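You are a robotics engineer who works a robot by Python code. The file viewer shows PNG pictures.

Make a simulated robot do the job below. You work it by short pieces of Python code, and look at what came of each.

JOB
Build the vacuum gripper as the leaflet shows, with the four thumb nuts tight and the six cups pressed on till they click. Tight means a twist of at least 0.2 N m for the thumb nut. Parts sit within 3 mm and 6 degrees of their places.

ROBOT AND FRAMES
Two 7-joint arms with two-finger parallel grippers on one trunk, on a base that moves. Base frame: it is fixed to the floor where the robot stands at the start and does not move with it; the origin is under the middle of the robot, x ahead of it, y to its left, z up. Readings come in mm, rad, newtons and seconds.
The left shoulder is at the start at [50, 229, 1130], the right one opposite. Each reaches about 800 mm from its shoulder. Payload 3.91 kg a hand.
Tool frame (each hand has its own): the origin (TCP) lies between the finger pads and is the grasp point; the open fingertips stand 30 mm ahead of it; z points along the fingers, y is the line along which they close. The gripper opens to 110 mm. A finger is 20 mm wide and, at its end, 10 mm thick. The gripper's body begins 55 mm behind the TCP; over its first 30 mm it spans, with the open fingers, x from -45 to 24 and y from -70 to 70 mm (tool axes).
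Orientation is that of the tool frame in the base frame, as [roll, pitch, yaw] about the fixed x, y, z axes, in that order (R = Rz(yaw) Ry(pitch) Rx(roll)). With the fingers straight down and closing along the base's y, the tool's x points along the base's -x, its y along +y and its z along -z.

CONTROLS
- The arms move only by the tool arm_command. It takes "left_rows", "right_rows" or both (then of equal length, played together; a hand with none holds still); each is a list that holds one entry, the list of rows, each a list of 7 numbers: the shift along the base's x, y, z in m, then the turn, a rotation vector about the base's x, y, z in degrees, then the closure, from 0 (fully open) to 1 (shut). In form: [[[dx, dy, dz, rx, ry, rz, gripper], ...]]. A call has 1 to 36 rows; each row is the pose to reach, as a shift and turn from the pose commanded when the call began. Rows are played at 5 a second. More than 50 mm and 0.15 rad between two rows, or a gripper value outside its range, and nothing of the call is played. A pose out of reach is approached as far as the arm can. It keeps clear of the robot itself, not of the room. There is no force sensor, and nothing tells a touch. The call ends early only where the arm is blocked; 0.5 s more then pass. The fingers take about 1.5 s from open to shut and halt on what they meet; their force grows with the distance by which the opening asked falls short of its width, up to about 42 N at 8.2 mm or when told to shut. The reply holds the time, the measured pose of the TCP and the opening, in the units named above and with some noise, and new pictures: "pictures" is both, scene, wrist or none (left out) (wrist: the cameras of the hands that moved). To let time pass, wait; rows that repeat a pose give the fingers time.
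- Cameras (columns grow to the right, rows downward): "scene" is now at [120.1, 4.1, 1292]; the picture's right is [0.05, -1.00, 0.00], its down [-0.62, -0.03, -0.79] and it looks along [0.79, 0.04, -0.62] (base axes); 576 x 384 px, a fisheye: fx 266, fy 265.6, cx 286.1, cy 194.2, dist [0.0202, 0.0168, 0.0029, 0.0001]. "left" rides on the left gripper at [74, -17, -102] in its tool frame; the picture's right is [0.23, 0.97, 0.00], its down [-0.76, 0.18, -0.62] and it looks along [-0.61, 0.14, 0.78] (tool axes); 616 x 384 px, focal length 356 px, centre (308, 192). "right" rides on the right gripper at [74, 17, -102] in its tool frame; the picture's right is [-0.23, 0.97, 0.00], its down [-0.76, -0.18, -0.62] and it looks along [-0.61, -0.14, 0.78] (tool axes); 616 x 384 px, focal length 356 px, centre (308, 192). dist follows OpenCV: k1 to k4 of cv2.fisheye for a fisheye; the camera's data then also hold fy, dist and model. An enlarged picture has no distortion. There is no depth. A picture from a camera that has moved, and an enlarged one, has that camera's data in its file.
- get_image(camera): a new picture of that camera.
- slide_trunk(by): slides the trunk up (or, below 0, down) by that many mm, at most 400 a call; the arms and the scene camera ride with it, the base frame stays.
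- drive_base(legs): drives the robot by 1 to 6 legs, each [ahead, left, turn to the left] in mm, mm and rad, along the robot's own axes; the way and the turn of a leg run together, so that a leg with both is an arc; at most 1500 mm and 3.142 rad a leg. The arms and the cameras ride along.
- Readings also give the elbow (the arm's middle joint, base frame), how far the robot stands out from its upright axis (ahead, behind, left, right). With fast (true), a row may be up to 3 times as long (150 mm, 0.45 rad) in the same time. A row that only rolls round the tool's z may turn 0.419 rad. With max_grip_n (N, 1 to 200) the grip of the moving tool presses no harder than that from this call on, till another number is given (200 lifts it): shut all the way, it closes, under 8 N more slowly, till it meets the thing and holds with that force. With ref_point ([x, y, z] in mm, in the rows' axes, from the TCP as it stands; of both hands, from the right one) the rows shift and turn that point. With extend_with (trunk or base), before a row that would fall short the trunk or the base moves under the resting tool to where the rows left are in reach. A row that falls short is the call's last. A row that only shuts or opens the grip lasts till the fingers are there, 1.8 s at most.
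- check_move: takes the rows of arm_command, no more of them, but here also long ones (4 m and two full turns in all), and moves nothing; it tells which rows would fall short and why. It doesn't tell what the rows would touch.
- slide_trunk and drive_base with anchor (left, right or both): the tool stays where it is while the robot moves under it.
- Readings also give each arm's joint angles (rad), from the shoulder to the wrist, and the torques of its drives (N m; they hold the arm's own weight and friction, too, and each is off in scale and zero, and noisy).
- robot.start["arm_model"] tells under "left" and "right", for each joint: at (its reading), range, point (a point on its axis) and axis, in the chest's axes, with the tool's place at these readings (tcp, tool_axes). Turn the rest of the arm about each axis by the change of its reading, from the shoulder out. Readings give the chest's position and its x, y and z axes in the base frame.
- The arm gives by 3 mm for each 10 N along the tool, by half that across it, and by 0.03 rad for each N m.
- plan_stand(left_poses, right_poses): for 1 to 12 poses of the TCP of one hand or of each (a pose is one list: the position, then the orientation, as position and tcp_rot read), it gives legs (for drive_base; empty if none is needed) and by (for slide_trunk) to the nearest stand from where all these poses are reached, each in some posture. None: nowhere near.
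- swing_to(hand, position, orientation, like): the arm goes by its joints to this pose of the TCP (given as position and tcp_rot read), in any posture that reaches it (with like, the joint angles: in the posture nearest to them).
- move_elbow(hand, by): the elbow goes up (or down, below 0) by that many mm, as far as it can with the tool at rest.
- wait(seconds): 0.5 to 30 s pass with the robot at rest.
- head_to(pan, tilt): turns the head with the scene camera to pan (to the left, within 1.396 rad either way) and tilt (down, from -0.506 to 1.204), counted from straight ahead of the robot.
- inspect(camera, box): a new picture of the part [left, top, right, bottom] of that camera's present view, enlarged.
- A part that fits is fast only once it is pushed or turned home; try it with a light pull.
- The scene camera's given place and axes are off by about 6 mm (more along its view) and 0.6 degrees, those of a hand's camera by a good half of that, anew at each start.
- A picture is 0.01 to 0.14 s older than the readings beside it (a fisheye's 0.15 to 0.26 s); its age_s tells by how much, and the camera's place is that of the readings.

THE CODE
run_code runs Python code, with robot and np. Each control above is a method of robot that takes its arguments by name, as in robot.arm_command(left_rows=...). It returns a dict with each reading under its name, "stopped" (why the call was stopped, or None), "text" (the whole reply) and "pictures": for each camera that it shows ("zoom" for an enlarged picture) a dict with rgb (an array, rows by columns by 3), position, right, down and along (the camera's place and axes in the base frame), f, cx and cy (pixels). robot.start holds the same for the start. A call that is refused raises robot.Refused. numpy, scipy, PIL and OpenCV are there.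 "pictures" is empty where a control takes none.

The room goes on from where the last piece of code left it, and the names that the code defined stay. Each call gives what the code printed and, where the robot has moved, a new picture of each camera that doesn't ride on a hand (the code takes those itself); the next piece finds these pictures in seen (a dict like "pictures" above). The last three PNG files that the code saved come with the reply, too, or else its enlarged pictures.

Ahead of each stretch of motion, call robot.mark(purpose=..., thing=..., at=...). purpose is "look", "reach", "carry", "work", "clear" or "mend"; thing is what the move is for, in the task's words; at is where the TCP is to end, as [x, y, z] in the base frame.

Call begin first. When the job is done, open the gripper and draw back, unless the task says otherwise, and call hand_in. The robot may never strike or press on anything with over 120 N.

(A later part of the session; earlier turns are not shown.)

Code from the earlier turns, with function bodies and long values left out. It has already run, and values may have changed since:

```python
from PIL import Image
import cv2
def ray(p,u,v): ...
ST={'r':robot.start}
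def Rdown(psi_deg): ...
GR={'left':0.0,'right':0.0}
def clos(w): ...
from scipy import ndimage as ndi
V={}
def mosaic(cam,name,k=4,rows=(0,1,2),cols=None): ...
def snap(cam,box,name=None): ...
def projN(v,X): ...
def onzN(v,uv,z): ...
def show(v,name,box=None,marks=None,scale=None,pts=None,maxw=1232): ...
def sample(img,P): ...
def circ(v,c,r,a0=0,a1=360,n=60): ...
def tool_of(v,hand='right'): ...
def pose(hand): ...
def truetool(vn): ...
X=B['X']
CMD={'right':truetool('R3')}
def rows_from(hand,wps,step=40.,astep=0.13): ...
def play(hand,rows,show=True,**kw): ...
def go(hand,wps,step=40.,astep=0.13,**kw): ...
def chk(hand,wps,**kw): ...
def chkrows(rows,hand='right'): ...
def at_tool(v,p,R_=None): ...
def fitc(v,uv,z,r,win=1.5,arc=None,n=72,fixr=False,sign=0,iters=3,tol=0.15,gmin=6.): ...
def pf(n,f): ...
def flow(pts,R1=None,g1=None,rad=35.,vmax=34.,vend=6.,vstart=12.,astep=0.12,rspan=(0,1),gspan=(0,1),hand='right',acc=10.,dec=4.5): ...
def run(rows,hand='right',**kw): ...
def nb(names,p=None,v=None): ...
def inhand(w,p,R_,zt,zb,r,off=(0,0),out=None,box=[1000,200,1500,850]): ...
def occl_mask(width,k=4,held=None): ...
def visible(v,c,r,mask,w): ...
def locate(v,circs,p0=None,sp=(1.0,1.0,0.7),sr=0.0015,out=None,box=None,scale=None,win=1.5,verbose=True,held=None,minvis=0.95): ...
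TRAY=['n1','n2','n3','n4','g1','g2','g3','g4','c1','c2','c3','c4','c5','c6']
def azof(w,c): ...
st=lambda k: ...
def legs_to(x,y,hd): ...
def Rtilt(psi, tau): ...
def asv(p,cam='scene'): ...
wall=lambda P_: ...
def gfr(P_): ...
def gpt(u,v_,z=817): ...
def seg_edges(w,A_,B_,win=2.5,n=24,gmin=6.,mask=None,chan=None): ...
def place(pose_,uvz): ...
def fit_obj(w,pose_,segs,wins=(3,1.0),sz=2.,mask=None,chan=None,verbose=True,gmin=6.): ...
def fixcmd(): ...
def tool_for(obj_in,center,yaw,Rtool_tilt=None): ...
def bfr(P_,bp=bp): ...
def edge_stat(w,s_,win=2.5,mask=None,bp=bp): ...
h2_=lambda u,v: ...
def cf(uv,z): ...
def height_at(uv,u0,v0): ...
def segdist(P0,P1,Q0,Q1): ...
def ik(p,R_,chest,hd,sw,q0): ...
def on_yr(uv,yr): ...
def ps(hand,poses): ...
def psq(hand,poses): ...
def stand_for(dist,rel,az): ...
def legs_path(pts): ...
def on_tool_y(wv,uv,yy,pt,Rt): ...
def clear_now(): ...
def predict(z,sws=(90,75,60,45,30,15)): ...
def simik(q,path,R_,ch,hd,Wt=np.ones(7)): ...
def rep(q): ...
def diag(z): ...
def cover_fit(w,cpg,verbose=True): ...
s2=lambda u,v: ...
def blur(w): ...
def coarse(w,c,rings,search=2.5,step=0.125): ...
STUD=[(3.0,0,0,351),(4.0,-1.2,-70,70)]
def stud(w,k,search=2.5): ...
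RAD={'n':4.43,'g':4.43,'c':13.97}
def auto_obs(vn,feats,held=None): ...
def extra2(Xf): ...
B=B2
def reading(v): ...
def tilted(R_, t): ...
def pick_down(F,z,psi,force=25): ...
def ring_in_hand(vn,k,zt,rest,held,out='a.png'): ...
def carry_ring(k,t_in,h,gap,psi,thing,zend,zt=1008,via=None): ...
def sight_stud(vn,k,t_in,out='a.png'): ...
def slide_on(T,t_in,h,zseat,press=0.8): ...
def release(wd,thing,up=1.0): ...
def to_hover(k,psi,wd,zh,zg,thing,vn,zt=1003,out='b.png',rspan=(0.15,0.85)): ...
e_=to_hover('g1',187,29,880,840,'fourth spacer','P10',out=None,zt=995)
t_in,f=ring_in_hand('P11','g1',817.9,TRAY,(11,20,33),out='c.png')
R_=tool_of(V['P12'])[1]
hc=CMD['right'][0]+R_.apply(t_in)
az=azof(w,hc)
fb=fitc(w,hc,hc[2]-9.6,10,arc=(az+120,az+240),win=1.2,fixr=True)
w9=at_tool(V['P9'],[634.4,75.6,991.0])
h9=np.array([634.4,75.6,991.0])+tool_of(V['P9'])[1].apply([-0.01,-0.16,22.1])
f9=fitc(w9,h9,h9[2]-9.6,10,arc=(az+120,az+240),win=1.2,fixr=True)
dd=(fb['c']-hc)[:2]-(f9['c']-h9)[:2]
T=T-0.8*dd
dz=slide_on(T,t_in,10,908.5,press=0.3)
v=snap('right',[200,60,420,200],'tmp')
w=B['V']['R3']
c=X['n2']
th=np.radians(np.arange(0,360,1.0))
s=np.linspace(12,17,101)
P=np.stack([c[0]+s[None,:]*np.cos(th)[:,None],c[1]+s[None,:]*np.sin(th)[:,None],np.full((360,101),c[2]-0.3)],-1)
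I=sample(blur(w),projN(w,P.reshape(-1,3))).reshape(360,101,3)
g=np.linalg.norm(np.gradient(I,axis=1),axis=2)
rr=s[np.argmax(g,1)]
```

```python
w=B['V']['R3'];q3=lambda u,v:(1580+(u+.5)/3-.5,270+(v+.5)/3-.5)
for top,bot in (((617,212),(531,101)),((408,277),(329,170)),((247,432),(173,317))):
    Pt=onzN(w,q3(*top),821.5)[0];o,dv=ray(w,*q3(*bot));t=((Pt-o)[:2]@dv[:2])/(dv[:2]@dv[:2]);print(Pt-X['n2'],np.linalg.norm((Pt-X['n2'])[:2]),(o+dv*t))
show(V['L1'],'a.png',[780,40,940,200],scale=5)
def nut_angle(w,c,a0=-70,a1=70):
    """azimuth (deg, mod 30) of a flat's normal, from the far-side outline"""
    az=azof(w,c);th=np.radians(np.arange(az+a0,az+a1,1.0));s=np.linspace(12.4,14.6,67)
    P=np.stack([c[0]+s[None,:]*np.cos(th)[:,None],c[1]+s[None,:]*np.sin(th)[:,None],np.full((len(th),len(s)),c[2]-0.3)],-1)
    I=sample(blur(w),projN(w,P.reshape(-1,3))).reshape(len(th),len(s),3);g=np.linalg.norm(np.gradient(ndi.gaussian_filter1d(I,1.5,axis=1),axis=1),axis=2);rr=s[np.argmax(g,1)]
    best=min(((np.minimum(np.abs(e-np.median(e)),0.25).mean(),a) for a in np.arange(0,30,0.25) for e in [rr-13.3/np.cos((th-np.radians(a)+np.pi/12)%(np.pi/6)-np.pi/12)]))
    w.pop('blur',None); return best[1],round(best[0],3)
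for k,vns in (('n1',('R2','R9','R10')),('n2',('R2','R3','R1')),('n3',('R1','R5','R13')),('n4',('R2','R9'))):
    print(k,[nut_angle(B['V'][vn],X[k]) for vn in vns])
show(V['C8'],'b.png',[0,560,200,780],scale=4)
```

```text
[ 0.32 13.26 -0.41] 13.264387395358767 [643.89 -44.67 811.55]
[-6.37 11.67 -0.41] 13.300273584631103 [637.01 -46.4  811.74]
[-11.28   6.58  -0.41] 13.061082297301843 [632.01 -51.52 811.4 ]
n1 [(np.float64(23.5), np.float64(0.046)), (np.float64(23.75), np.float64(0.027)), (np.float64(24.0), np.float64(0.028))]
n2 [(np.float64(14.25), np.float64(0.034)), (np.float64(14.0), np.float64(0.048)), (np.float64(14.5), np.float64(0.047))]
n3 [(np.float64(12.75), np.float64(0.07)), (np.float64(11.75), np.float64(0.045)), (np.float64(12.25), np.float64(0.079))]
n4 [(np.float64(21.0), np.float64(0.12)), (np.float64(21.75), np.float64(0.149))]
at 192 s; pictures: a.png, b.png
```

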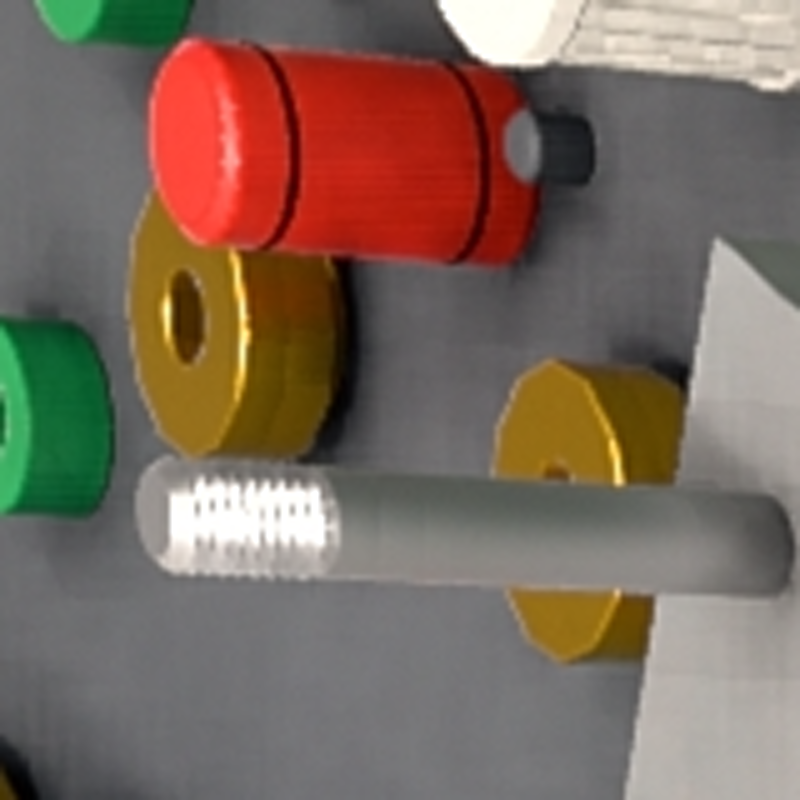

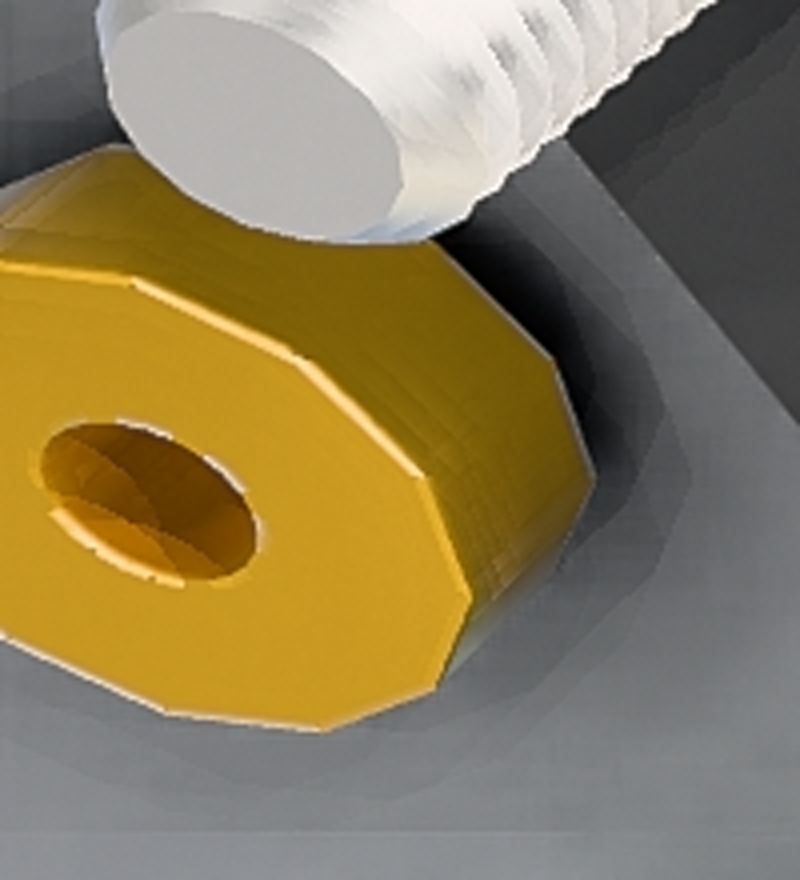

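```python
NA={'n1':23.7,'n2':14.2,'n3':12.2,'n4':21.4}
release(29,'fourth spacer')
e_=to_hover('n2',194.2,37,878,840.5,'first thumb nut','N1',out='b.png',zt=995); assert e_<1
r=pick_down(X['n2'],840.6,194.2); TRAY.remove('n2')
t_in,f=ring_in_hand('N2','n2',821.9,TRAY,(14.5,16,33),out='c.png'); assert np.linalg.norm(t_in[:2])<2
```

```text
12 every row is in reach
t 195.3 stopped None right [643.3 -58.4 877.6] rpy deg [ 180.02    0.17 -165.81] w 36.9
   q [ 0.95  0.98 -1.34  1.75 -1.97  1.34 -2.4 ] tau [10.27  4.39  7.72  1.29 -0.08 -0.12 -0.03] elbow [465.8, -291.4, 1143.2] chest z 1252.0
   cmd [643.52 -57.97 878.  ]
located [643.14 -57.6  877.95] cmd [643.52 -57.97 878.  ] rot [1.56 2.19 0.55] tilt [1.04 0.96] fit ['0.04/1.00', '0.04/1.00', '0.12/0.97']
part offset from map [0. 0. 0.]
t 196.4 stopped None right [644.9 -58.6 840.7] rpy deg [-179.91    0.17 -165.81] w 36.9
   q [ 0.9   0.94 -1.37  1.66 -2.01  1.26 -2.42] tau [10.35  4.47  7.55  1.23 -0.05 -0.11 -0.04] elbow [468.2, -281.9, 1129.0] chest z 1252.0
   cmd [643.52 -57.97 840.6 ]
t 197.3 stopped None right [644.8 -58.7 840.5] rpy deg [-179.91    0.17 -165.81] w 25.8
   q [ 0.9   0.94 -1.37  1.66 -2.01  1.26 -2.42] tau [10.72  4.62  7.6   1.36 -0.03 -0.04 -0.08] elbow [467.4, -279.0, 1131.2] chest z 1251.9
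   cmd [643.52 -57.97 840.6 ]
located [643.81 -57.53 839.8 ] cmd [643.52 -57.97 840.6 ] rot [0.42 0.34 0.1 ] tilt [ 2.12 -0.94] fit ['0.04/1.00']
hole (array([643.41, -57.8 , 821.9 ]), 'r 4.46 inl 1.00 rms 0.02')
in tool [ 0.49 -0.14 17.9 ]
at 197 s; pictures: scene, b.png, c.png
```

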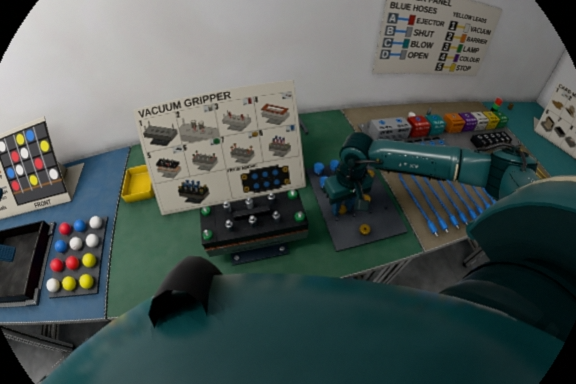

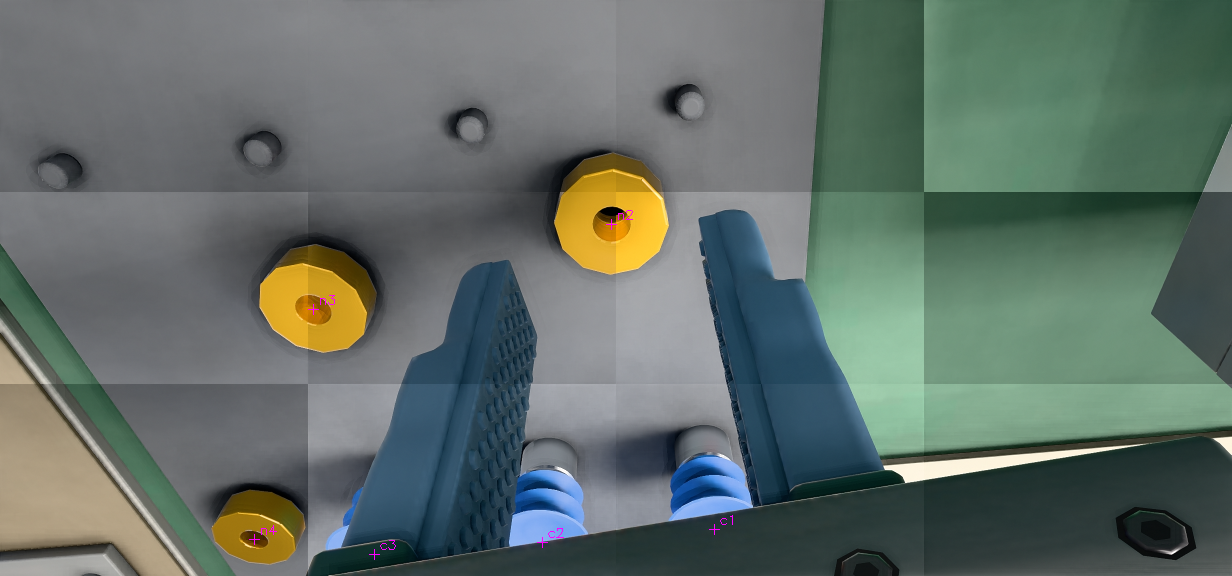

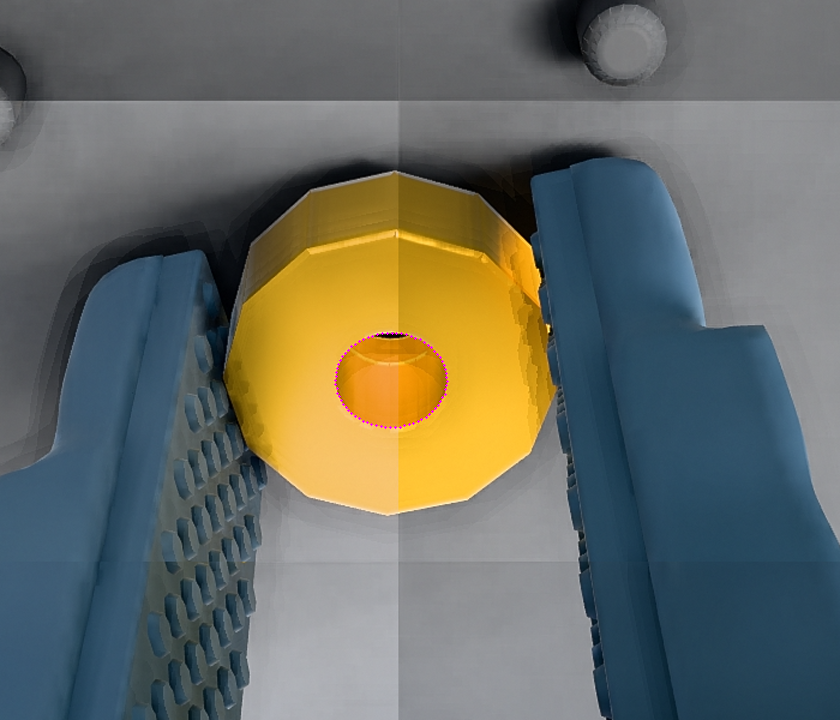

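```python
r=carry_ring('sFR',t_in,14,31,246,'first thumb nut',951)
T=sight_stud('N3','sFR',t_in)
print(r['text'])
```

```text
14 every row is in reach
t 200.5 stopped None right [574.1  67.  993.7] rpy deg [-179.68   -0.17 -114.08] w 25.8
   q [ 1.17  0.75 -1.34  2.05 -1.85  1.66 -2.83] tau [11.1   2.43  8.04  1.16  0.   -0.1  -0.12] elbow [523.9, -227.6, 1161.6] chest z 1252.0
   cmd [572.95  68.63 993.41]
stud [-0.26 -0.38  0.  ] (np.float64(1.0), 0.030603774209655658)
hole (array([573.12,  67.4 , 975.4 ]), 'r 4.44 inl 1.00 rms 0.02')
slip [ 0. -0.  0.] tilt [ 4.51 -3.73]
shift needed [-0.5   0.35] z0 993.2993908779296
t: 200.5
left_position: [400.1, 478.4, 1220.7]
left_tcp_rot: [-2.232, -0.032, -2.926]
left_width: 110.0
left_joint angles: [1.527, 1.691, -1.232, 2.084, -0.59, 1.433, -2.656]
left_joint torques: [4.71, 0.59, 3.49, -1.1, 0.5, -0.28, -0.07]
left_elbow: [82.6, 668.2, 1259.5]
right_position: [574.1, 67.0, 993.7]
right_tcp_rot: [-3.136, -0.003, -1.991]
right_width: 25.8
right_joint angles: [1.173, 0.754, -1.339, 2.053, -1.85, 1.663, -2.827]
right_joint torques: [11.1, 2.43, 8.04, 1.16, 0.0, -0.1, -0.12]
right_elbow: [523.9, -227.6, 1161.6]
right joints allow a turn about the tool's z of: [5.934, -0.175]
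trunk travel left (down, up): [-470.0, 33.0]
robot x, y, heading: [164.7, 134.8, 0.211]
stands out: [444.0, 295.0, 599.0, 491.0]
chest position: [166.4, 131.5, 1252.0]
chest axes: [[0.9774, 0.2113, -0.0001], [-0.2113, 0.9774, 0.0], [0.0001, 0.0, 1.0]]
head pan, tilt: [-0.319, 0.92]
at 201 s; pictures: scene, a.png
```

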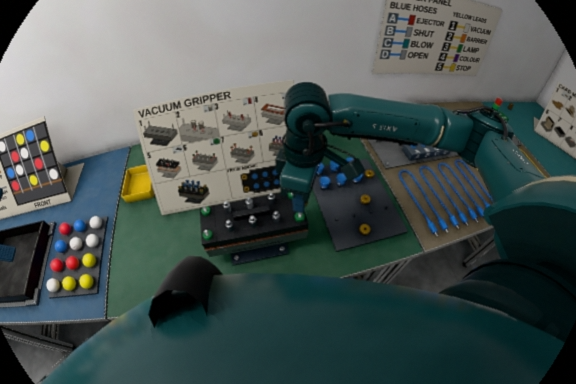

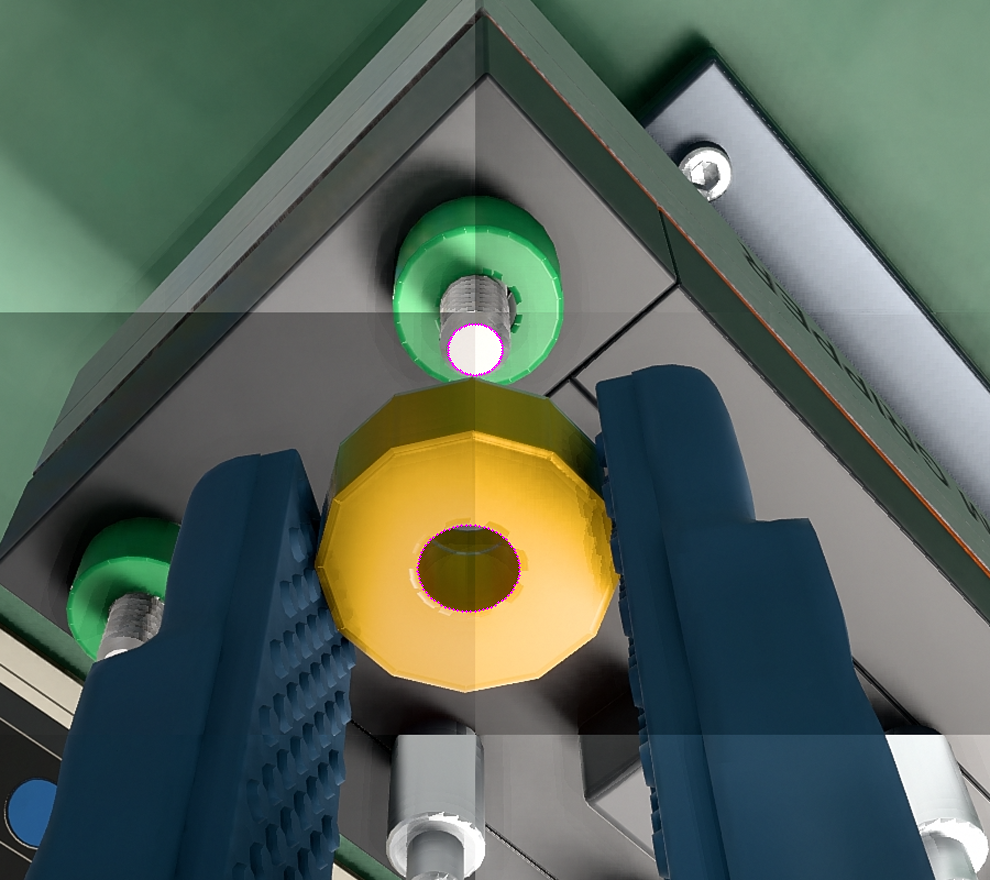

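```python
import inspect as _i
print(CMD, GR, T, t_in)
v=snap('right',[200,60,420,200],'nut1_hover'); show(v,'a.png',scale=1.6)
print(ST['r']['text'])
```

```text
{'right': (array([573.37,  68.36, 993.3 ]), Rotation.from_matrix(array([[-0.41, -0.91, -0.  ],
                            [-0.91,  0.41,  0.  ],
                            [ 0.  ,  0.  , -1.  ]])))} {'left': 0.0, 'right': 1.0} [572.87  68.7 ] [ 0.49 -0.14 17.9 ]
t: 200.5
left_position: [400.1, 478.4, 1220.7]
left_tcp_rot: [-2.232, -0.032, -2.926]
left_width: 110.0
left_joint angles: [1.527, 1.691, -1.232, 2.084, -0.59, 1.433, -2.656]
left_joint torques: [4.71, 0.59, 3.49, -1.1, 0.5, -0.28, -0.07]
left_elbow: [82.6, 668.2, 1259.5]
right_position: [574.1, 67.0, 993.7]
right_tcp_rot: [-3.136, -0.003, -1.991]
right_width: 25.8
right_joint angles: [1.173, 0.754, -1.339, 2.053, -1.85, 1.663, -2.827]
right_joint torques: [11.1, 2.43, 8.04, 1.16, 0.0, -0.1, -0.12]
right_elbow: [523.9, -227.6, 1161.6]
right joints allow a turn about the tool's z of: [5.934, -0.175]
trunk travel left (down, up): [-470.0, 33.0]
robot x, y, heading: [164.7, 134.8, 0.211]
stands out: [444.0, 295.0, 599.0, 491.0]
chest position: [166.4, 131.5, 1252.0]
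chest axes: [[0.9774, 0.2113, -0.0001], [-0.2113, 0.9774, 0.0], [0.0001, 0.0, 1.0]]
head pan, tilt: [-0.319, 0.92]
at 201 s; pictures: a.png
```

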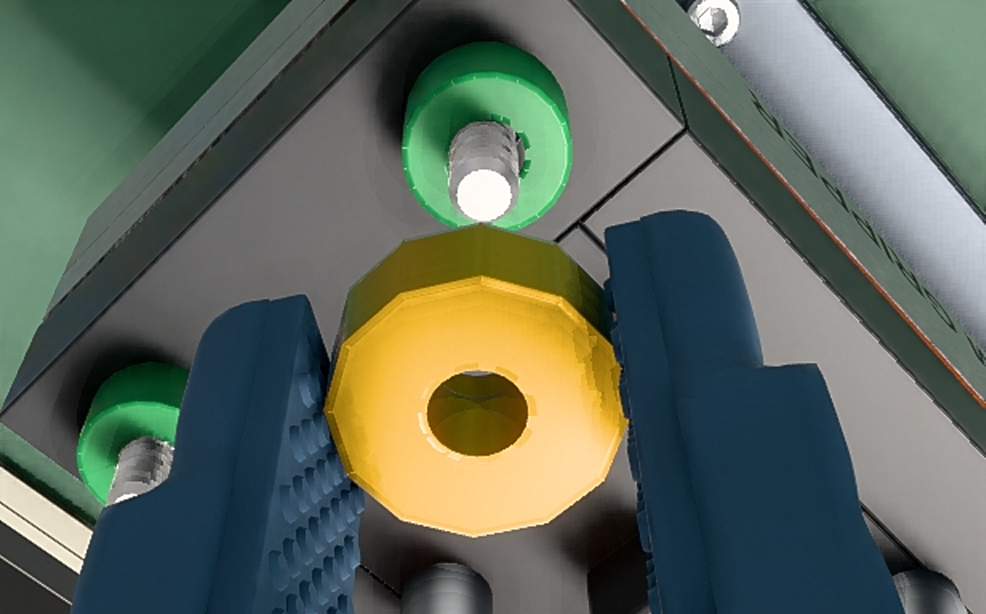

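```python
r=go('right',[dict(p=[T[0],T[1],965.5],step=13),dict(p=[T[0],T[1],959.4],step=3)])
ps=np.array([pose('right')[0] for i in range(6)]); print(ps.mean(0),ps.std(0))
v=snap('right',[200,60,420,200],'nut1_on'); show(v,'a.png',scale=1.6)
s=snap('scene',[170,170,320,270],'s_nut1_on'); show(s,'b.png',scale=1.6)
```

```text
t 202.0 stopped None right [573.6  67.9 960.1] rpy deg [-179.79   -0.17 -114.08] w 25.8
   q [ 1.12  0.74 -1.38  2.02 -1.93  1.6  -2.84] tau [11.25  1.71  7.88  1.19 -0.04 -0.08 -0.09] elbow [518.0, -226.4, 1150.8] chest z 1251.9
   cmd [572.87  68.7  959.4 ]
[572.7   69.28 960.56] [0. 0. 0.]
at 202 s; pictures: scene, a.png, b.png
```

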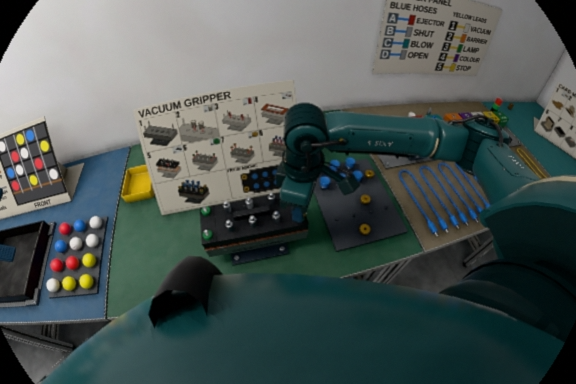

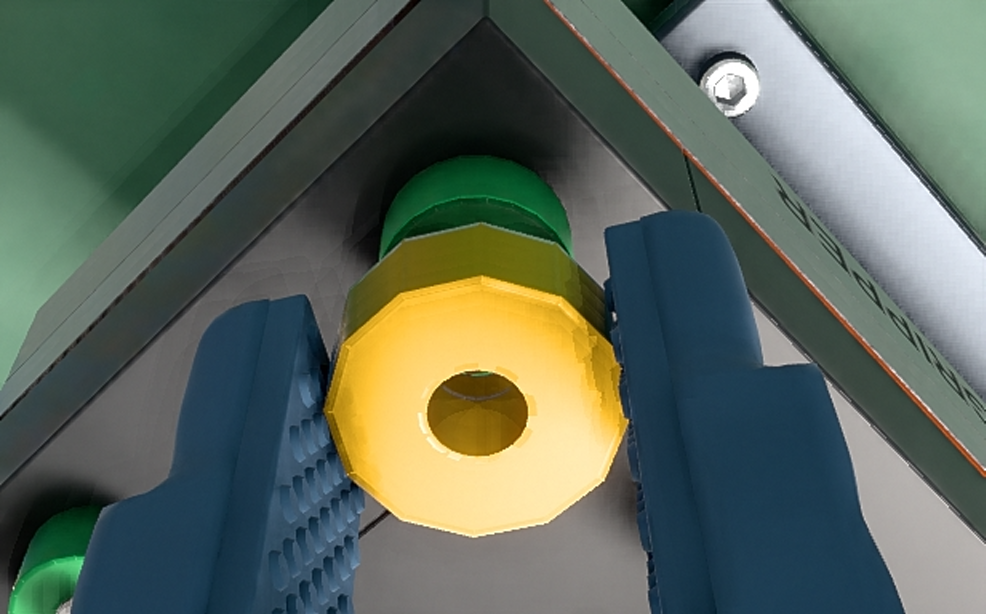

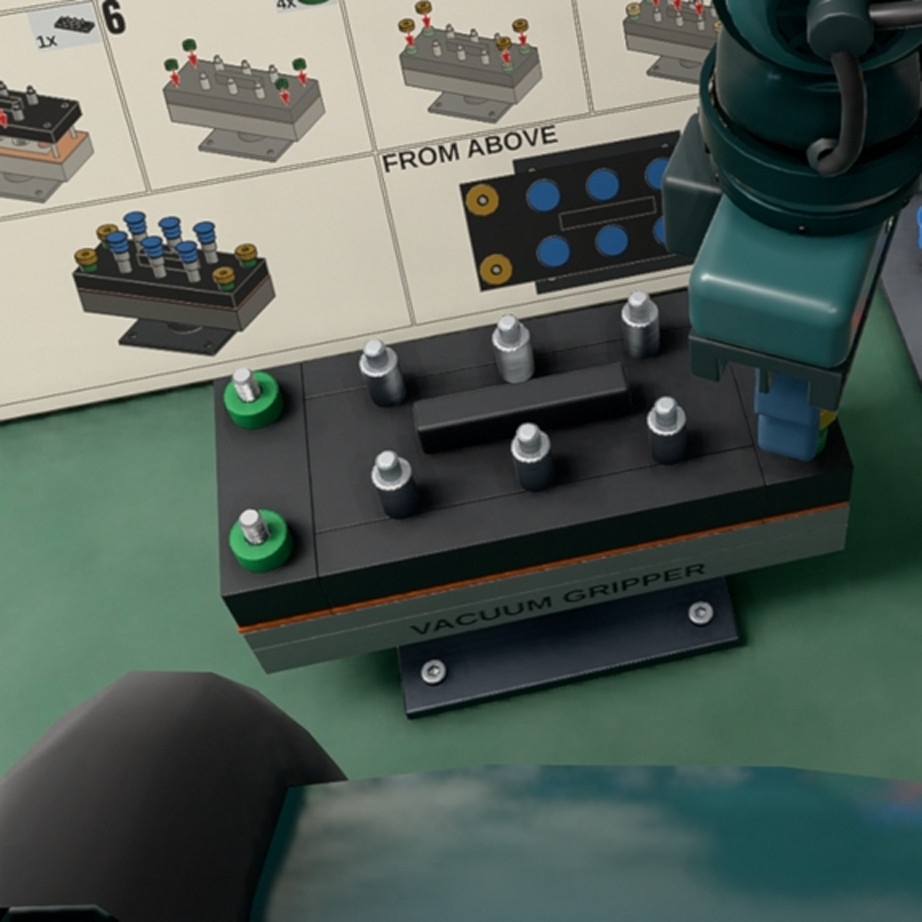

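```python
print(RAD, STUD, X.keys())
v=mosaic('right','nut1_on_m')
R_=tool_of(v)[1]
def ztest(v,k,t_in,zs,rs=11.0):
    R_=tool_of(v)[1]; out=[]
    for z in zs:
        p=np.r_[X[k][:2]-R_.apply(t_in)[:2],z]; w=at_tool(v,p); c=np.r_[X[k][:2],918.5]; az=azof(w,c)
        f=fitc(w,c,918.5,rs,win=1.2,arc=[az-50,az+50],fixr=True,gmin=1.5,iters=2)
        d=np.array([np.cos(np.radians(az)),np.sin(np.radians(az))])
        out.append((z,None if f is None else (f['c']-c)[:2]@d,None if f is None else f['inl']))
    return out
p=np.r_[X['sFR'][:2]-R_.apply(t_in)[:2],959.4]; w=at_tool(v,p)
c=np.r_[X['sFR'][:2],918.5]
rs=RAD.get('p',RAD.get('g',11))
show(w,'a.png',[900,200,1600,800],pts=[circ(w,c,rs),circ(w,c-[0,0,10],rs),circ(w,p+R_.apply(t_in),4.43)],scale=1.6)
```

```text
{'n': 4.43, 'g': 4.43, 'c': 13.97} [(3.0, 0, 0, 351), (4.0, -1.2, -70, 70)] dict_keys(['c1', 'c2', 'c3', 'c4', 'c5', 'c6', 'fL', 'fR', 'g1', 'g2', 'g3', 'g4', 'h1', 'h2', 'h3', 'h4', 'n1', 'n2', 'n3', 'n4', 'r1', 'r2', 'sFL', 'sBL', 'sFR', 'sBR'])
at 202 s; pictures: a.png
```

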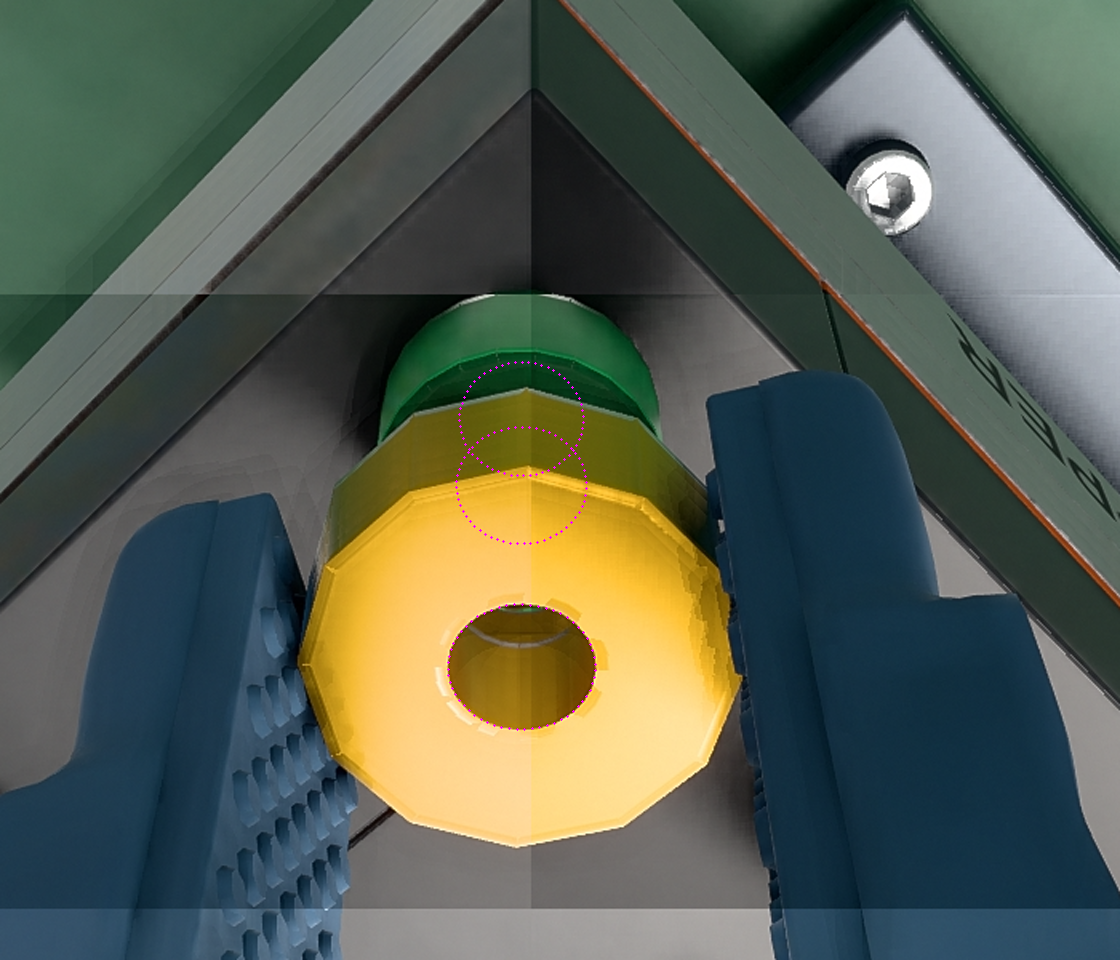

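```python
print(list(V.keys())[-8:])
vh=V[[k for k in V if k not in('nut1_hover','nut1_on','s_nut1_on','nut1_on_m')][-1]]
wh=at_tool(vh,[573.37,68.36,993.3]); c,f=stud(wh,'sFR'); print('stud in hover',c-X['sFR'])
cs=np.r_[X['sFR'][:2],918.5]; az=azof(wh,cs)
f=fitc(wh,cs,918.5,10,win=1.2,arc=[az-120,az+120],gmin=1.5); pf('spacer top',f); print(f['c']-cs)
show(wh,'b.png',[900,200,1600,800],pts=[f['E'],circ(wh,f['c']-[0,0,10],f['r'])],scale=1.6)
SPc=f['c'];SPr=f['r']
for z in (958.4,959.4,960.4,961.4):
    p=np.r_[X['sFR'][:2]-R_.apply(t_in)[:2],z]; w=at_tool(v,p); az=azof(w,SPc)
    f=fitc(w,SPc,918.5,SPr,win=1.2,arc=[az-60,az+60],fixr=True,gmin=1.5,iters=2)
    d=np.array([np.cos(np.radians(az)),np.sin(np.radians(az))])
    print(z,(f['c']-SPc)[:2]@d,(f['c']-SPc)[:2]@[-d[1],d[0]],f['inl'])
show(w,'a.png',[900,200,1600,800],pts=[f['E']],scale=1.6)
```

```text
['P12', 'N1', 'N2', 'N3', 'nut1_hover', 'nut1_on', 's_nut1_on', 'nut1_on_m']
stud in hover [-0.  0.  0.]
spacer top (array([572.88,  68.83, 918.5 ]), 'r 9.32 inl 0.92 rms 0.06')
[-0.   0.7  0. ]
958.4 -1.0108666460679638 0.3647521727439288 0.3333333333333333
959.4 -0.26002520090410003 0.788326904975118 0.375
960.4 0.20477213554767348 0.46433578359512695 0.3333333333333333
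961.4 0.7266533924589234 0.41864335386626345 0.4166666666666667
at 202 s; pictures: b.png, a.png
```

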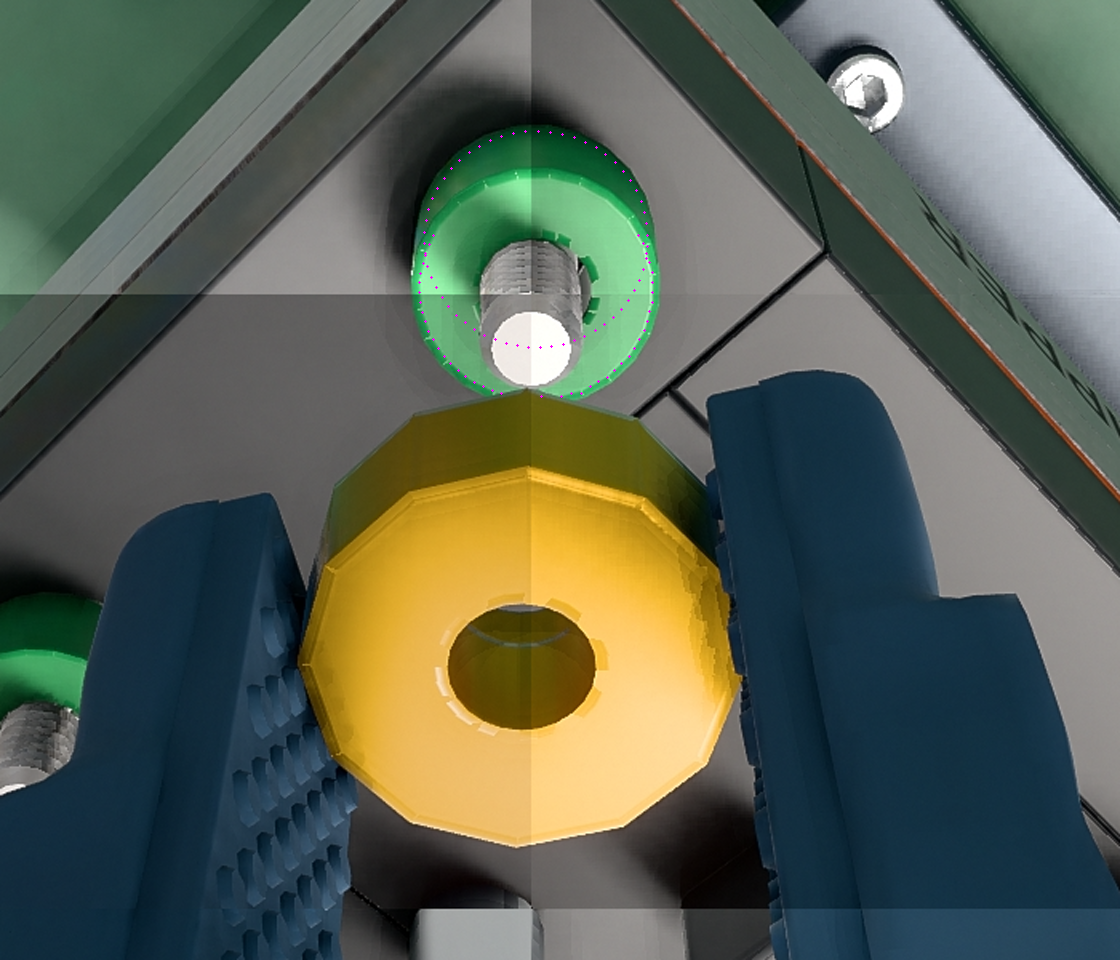

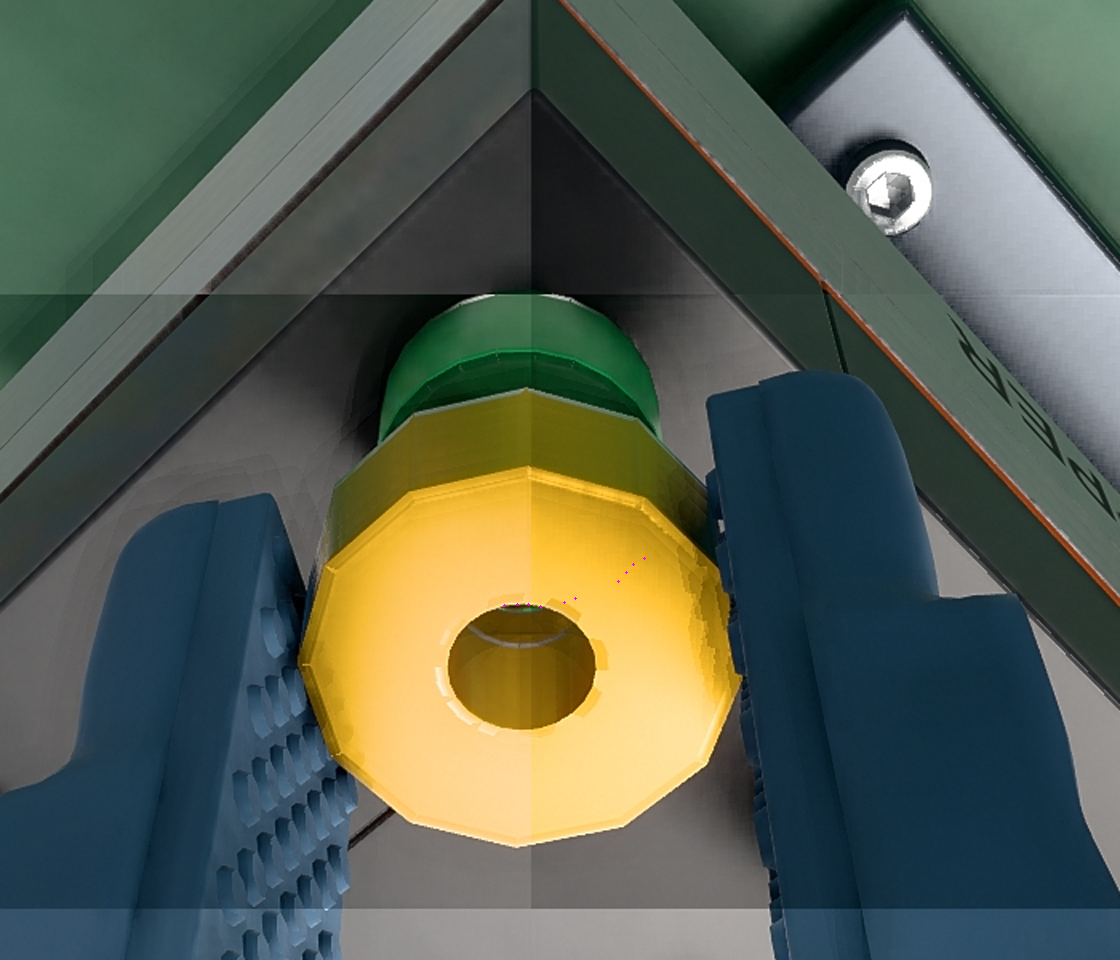

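```python
for z in (958.4,959.4,960.4,961.4):
    p=np.r_[X['sFR'][:2]-R_.apply(t_in)[:2],z]; w=at_tool(v,p); az=azof(w,SPc)+180
    f=fitc(w,SPc,918.5,SPr,win=1.2,arc=[az-55,az+55],fixr=True,gmin=1.0,iters=2)
    d=np.array([np.cos(np.radians(az)),np.sin(np.radians(az))])
    print(z,(f['c']-SPc)[:2]@d,(f['c']-SPc)[:2]@[-d[1],d[0]],f['inl'])
show(w,'a.png',[1000,300,1450,600],pts=[f['E']],scale=2.5)
```

```text
958.4 -1.1480427035530603 0.1566121620018449 0.6363636363636364
959.4 1.0967802916318432 0.4571817724742167 0.9545454545454546
960.4 0.6461766855919667 0.45198879680936976 0.9545454545454546
961.4 0.1931310309082165 0.4558785520397288 0.9545454545454546
at 202 s; pictures: a.png
```

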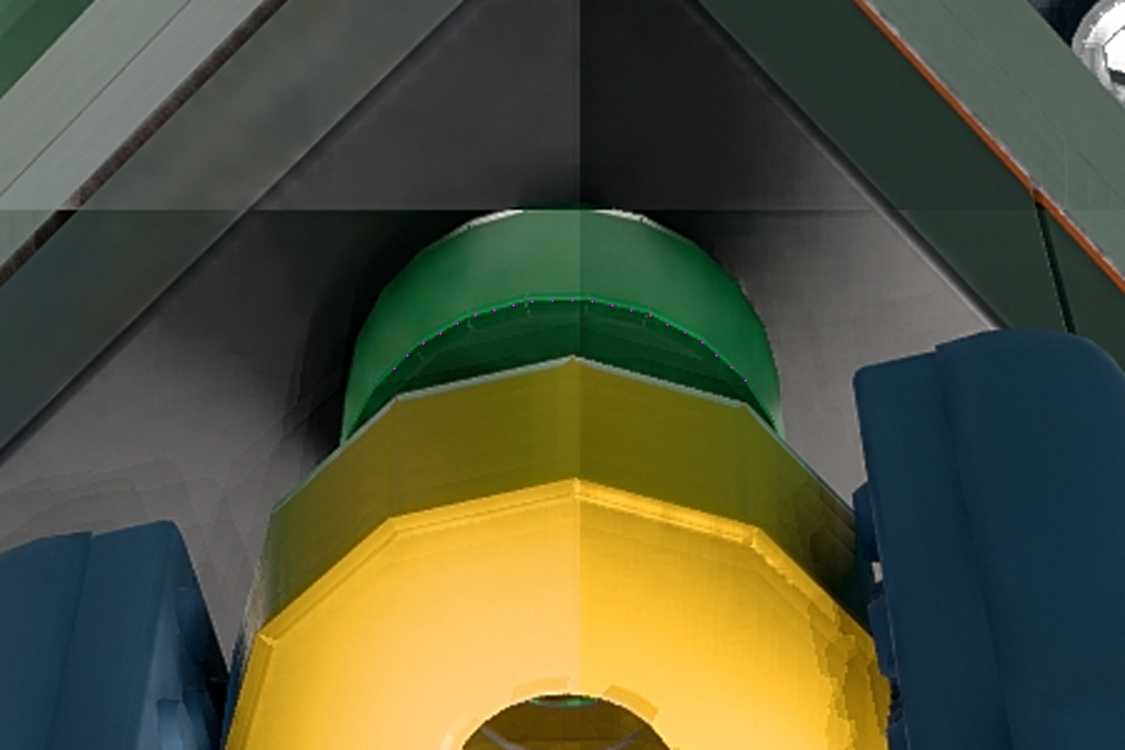

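```python
l=snap('left',[0,0,616,384]); uv=projN(l,X['sFR'])[0]; k=l['rgb'].shape[1]/616; print(uv,k,l['position'],l['along'])
u,v_=uv/k
LBOX=[u-45,v_-32,u+45,v_+28]
l2=snap('left',LBOX,'L_nut1'); show(l,'a.png',marks={'s':uv}); show(l2,'b.png',scale=1.6); print(l2['rgb'].shape,l2['f'])
```

```text
[269.69  28.29] 1.0 [ 315.   533.3 1299.6] [ 0.69 -0.39 -0.61]
Traceback (most recent call last):
  File "code115", line 5, in <module>
    l2=snap('left',LBOX,'L_nut1'); show(l,'a.png',marks={'s':uv}); show(l2,'b.png',scale=1.6); print(l2['rgb'].shape,l2['f'])
  File "code18", line 17, in snap
    p=zoom(cam,[float(b) for b in box])
  File "code2", line 3, in zoom
    r=robot.inspect(camera=cam,box=box); p=r['pictures']['zoom']
Refused: -3.7142163341933667 is not a number from 0 to 384
at 202 s; pictures: 893_zoom.png
```

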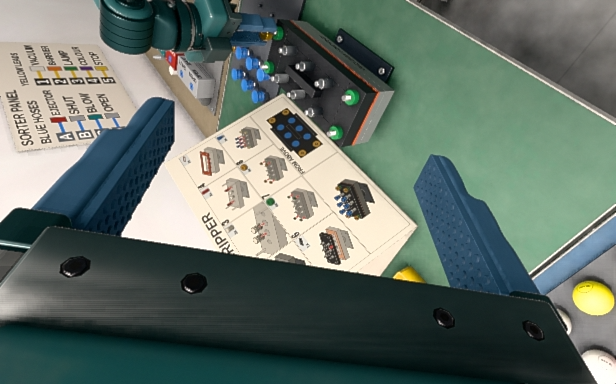

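```python
LBOX=[225,5,325,67]
l2=snap('left',LBOX,'L_nut1'); print(l2['rgb'].shape,l2['f'])
im=cv2.resize(np.rot90(l2['rgb'],-1).copy(),None,fx=2,fy=2,interpolation=cv2.INTER_CUBIC); Image.fromarray(im).save('b.png')
```

```text
(384, 616, 3) 2193.3
at 202 s; pictures: b.png
```

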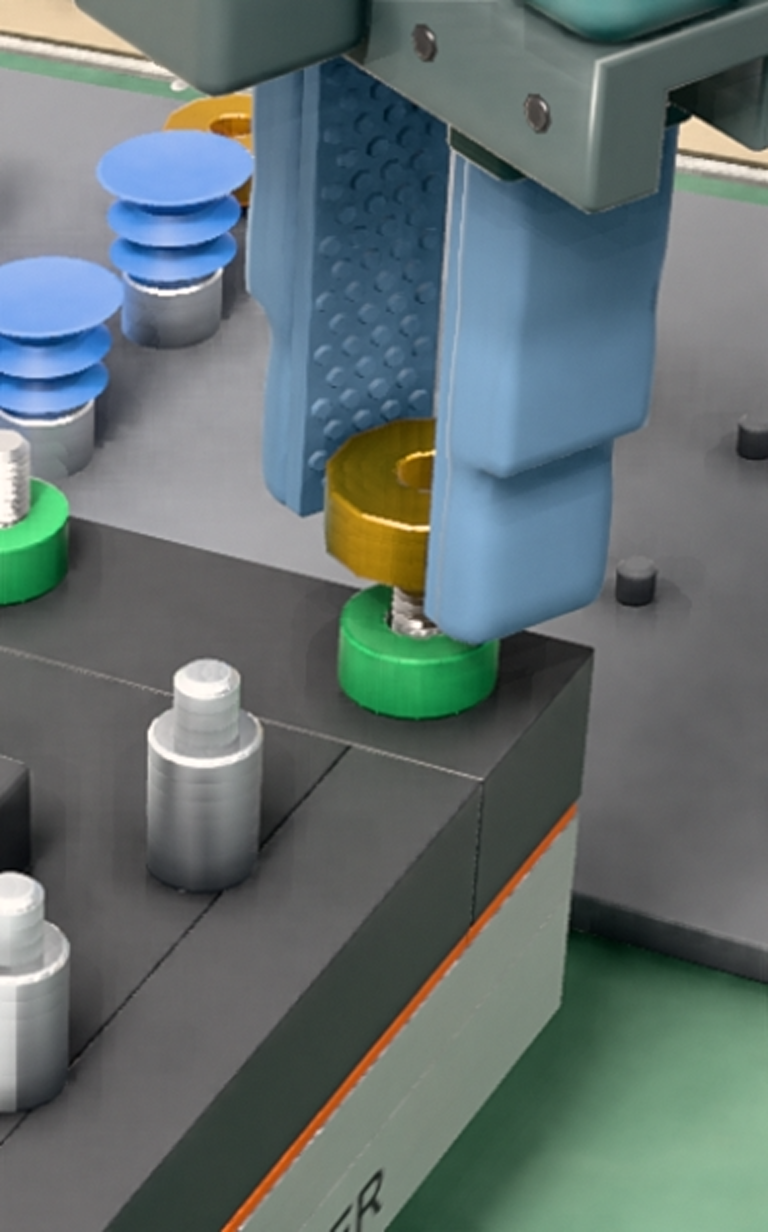

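```python
def lview(l2):
    w=dict(l2); return w
def lfit(l2,k,zn,out='b.png',c0=None):
    w=dict(l2); cs=np.r_[X[k][:2],918.5]
    az=azof(w,cs)+180
    c=coarse(w,cs,[(9.5,0,120,240),(9.5,-10,120,240)],14,0.25) if c0 is None else c0
    return w,c
w,c=lfit(l2,'sFR',943); print(c-np.r_[X['sFR'][:2],918.5])
def lshow(w,pts,out='b.png',sc=2):
    im=cv2.resize(w['rgb'],None,fx=sc,fy=sc,interpolation=cv2.INTER_CUBIC)
    for P in pts:
        for uv in P: cv2.circle(im,(int((uv[0]+.5)*sc),int((uv[1]+.5)*sc)),1,(255,0,255),-1)
    Image.fromarray(np.rot90(im,-1).copy()).save(out)
best=[]
img=blur(w);az=azof(w,c)
for z in np.arange(938,948,0.1):
    sc=0
    for r_,dz,a0,a1 in [(13.2,0,0,180),(13.2,-10,100,180),(4.43,0,0,180)]:
        th=np.radians(az+np.linspace(a0,a1,40));o=[]
        for rr in (r_-0.25,r_+0.25):
            P=np.c_[c[0]+rr*np.cos(th),c[1]+rr*np.sin(th),np.full(40,z+dz)];o.append(sample(img,projN(w,P)))
        sc+=np.sqrt(np.linalg.norm(o[0]-o[1],axis=-1)).sum()
    best.append((sc,z))
zb=max(best)[1];print(sorted(best)[-5:])
lshow(w,[circ(w,c,9.5),circ(w,c-[0,0,10],9.5),circ(w,[c[0],c[1],zb],13.2),circ(w,[c[0],c[1],zb-10],13.2),circ(w,[c[0],c[1],zb],4.43,n=30)])
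```

```text
[6.5 0.5 0. ]
[(np.float32(666.1836), np.float64(942.8000000000011)), (np.float32(677.8209), np.float64(942.400000000001)), (np.float32(683.4302), np.float64(942.7000000000011)), (np.float32(693.5025), np.float64(942.500000000001)), (np.float32(693.50543), np.float64(942.600000000001))]
at 202 s; pictures: b.png
```

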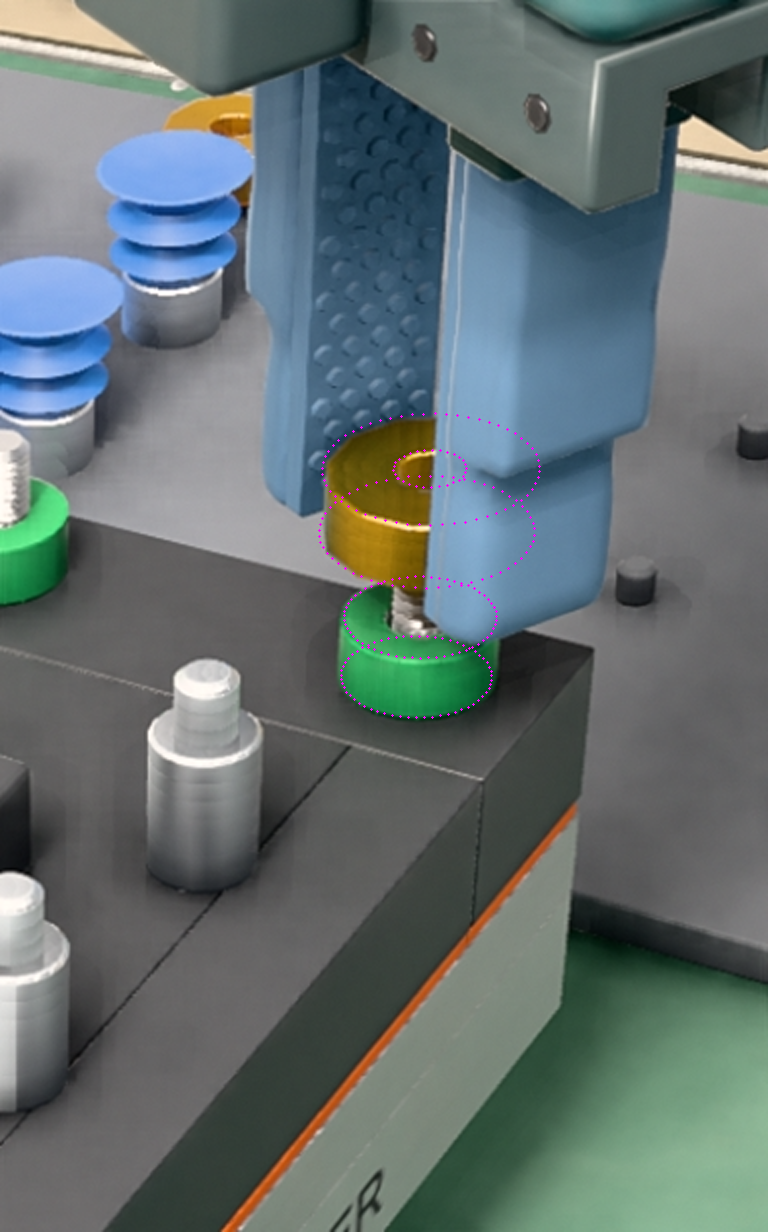

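```python
def stroke_rows(deg,dz,g,step=23.5,dxy=(0,0)):
    n=int(np.ceil(abs(deg)/step))
    return [[dxy[0]/1000*(i/n),dxy[1]/1000*(i/n),dz/1000*(i/n),0,0,-deg*i/n,g] for i in range(1,n+1)]
robot.mark(purpose="work",thing="first thumb nut",at=[T[0],T[1],950.4])
try:
    r=play('right',stroke_rows(330,-1.15,1.0))
except robot.Refused as e:
    print('refused',e)
    r=None
if r:
    print(r['text'])
    v=snap('right',[200,60,420,200],'nut1_s1'); show(v,'a.png',scale=1.6)
    l2=snap('left',LBOX,'L_nut1_s1'); lshow(l2,[circ(l2,c,9.5,n=20),circ(l2,[c[0],c[1],zb],13.2,n=30),circ(l2,[c[0],c[1],zb],4.43,n=15)])
```

```text
t 205.4 stopped None right [573.6  67.4 959.3] rpy deg [-179.91   -0.06  -84.  ] w 25.8
   q [ 0.81  0.65 -1.01  2.02 -2.1   1.84  2.8 ] tau [10.43  2.52  7.49  2.21  0.1   0.04 -0.04] elbow [485.4, -213.3, 1080.1] chest z 1249.1
   cmd [572.87  68.7  958.25]
t: 205.4
left_position: [400.0, 478.3, 1220.8]
left_tcp_rot: [-2.232, -0.032, -2.924]
left_width: 110.0
left_joint angles: [1.531, 1.689, -1.229, 2.082, -0.588, 1.436, -2.651]
left_joint torques: [5.59, -0.38, 3.21, -0.78, 0.49, -0.27, 0.01]
left_elbow: [83.9, 666.3, 1257.8]
right_position: [573.6, 67.4, 959.3]
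right_tcp_rot: [-3.14, -0.001, -1.466]
right_width: 25.8
right_joint angles: [0.808, 0.654, -1.011, 2.021, -2.096, 1.838, 2.803]
right_joint torques: [10.43, 2.52, 7.49, 2.21, 0.1, 0.04, -0.04]
right_elbow: [485.4, -213.3, 1080.1]
right joints allow a turn about the tool's z of: [0.349, -5.934]
trunk travel left (down, up): [-470.0, 33.0]
robot x, y, heading: [164.7, 134.8, 0.211]
stands out: [443.0, 295.0, 599.0, 474.0]
chest position: [165.8, 132.0, 1249.1]
chest axes: [[0.9774, 0.2113, 0.0], [-0.2113, 0.9774, 0.0], [0.0, 0.0, 1.0]]
head pan, tilt: [-0.319, 0.92]
at 205 s; pictures: scene, a.png, b.png
```

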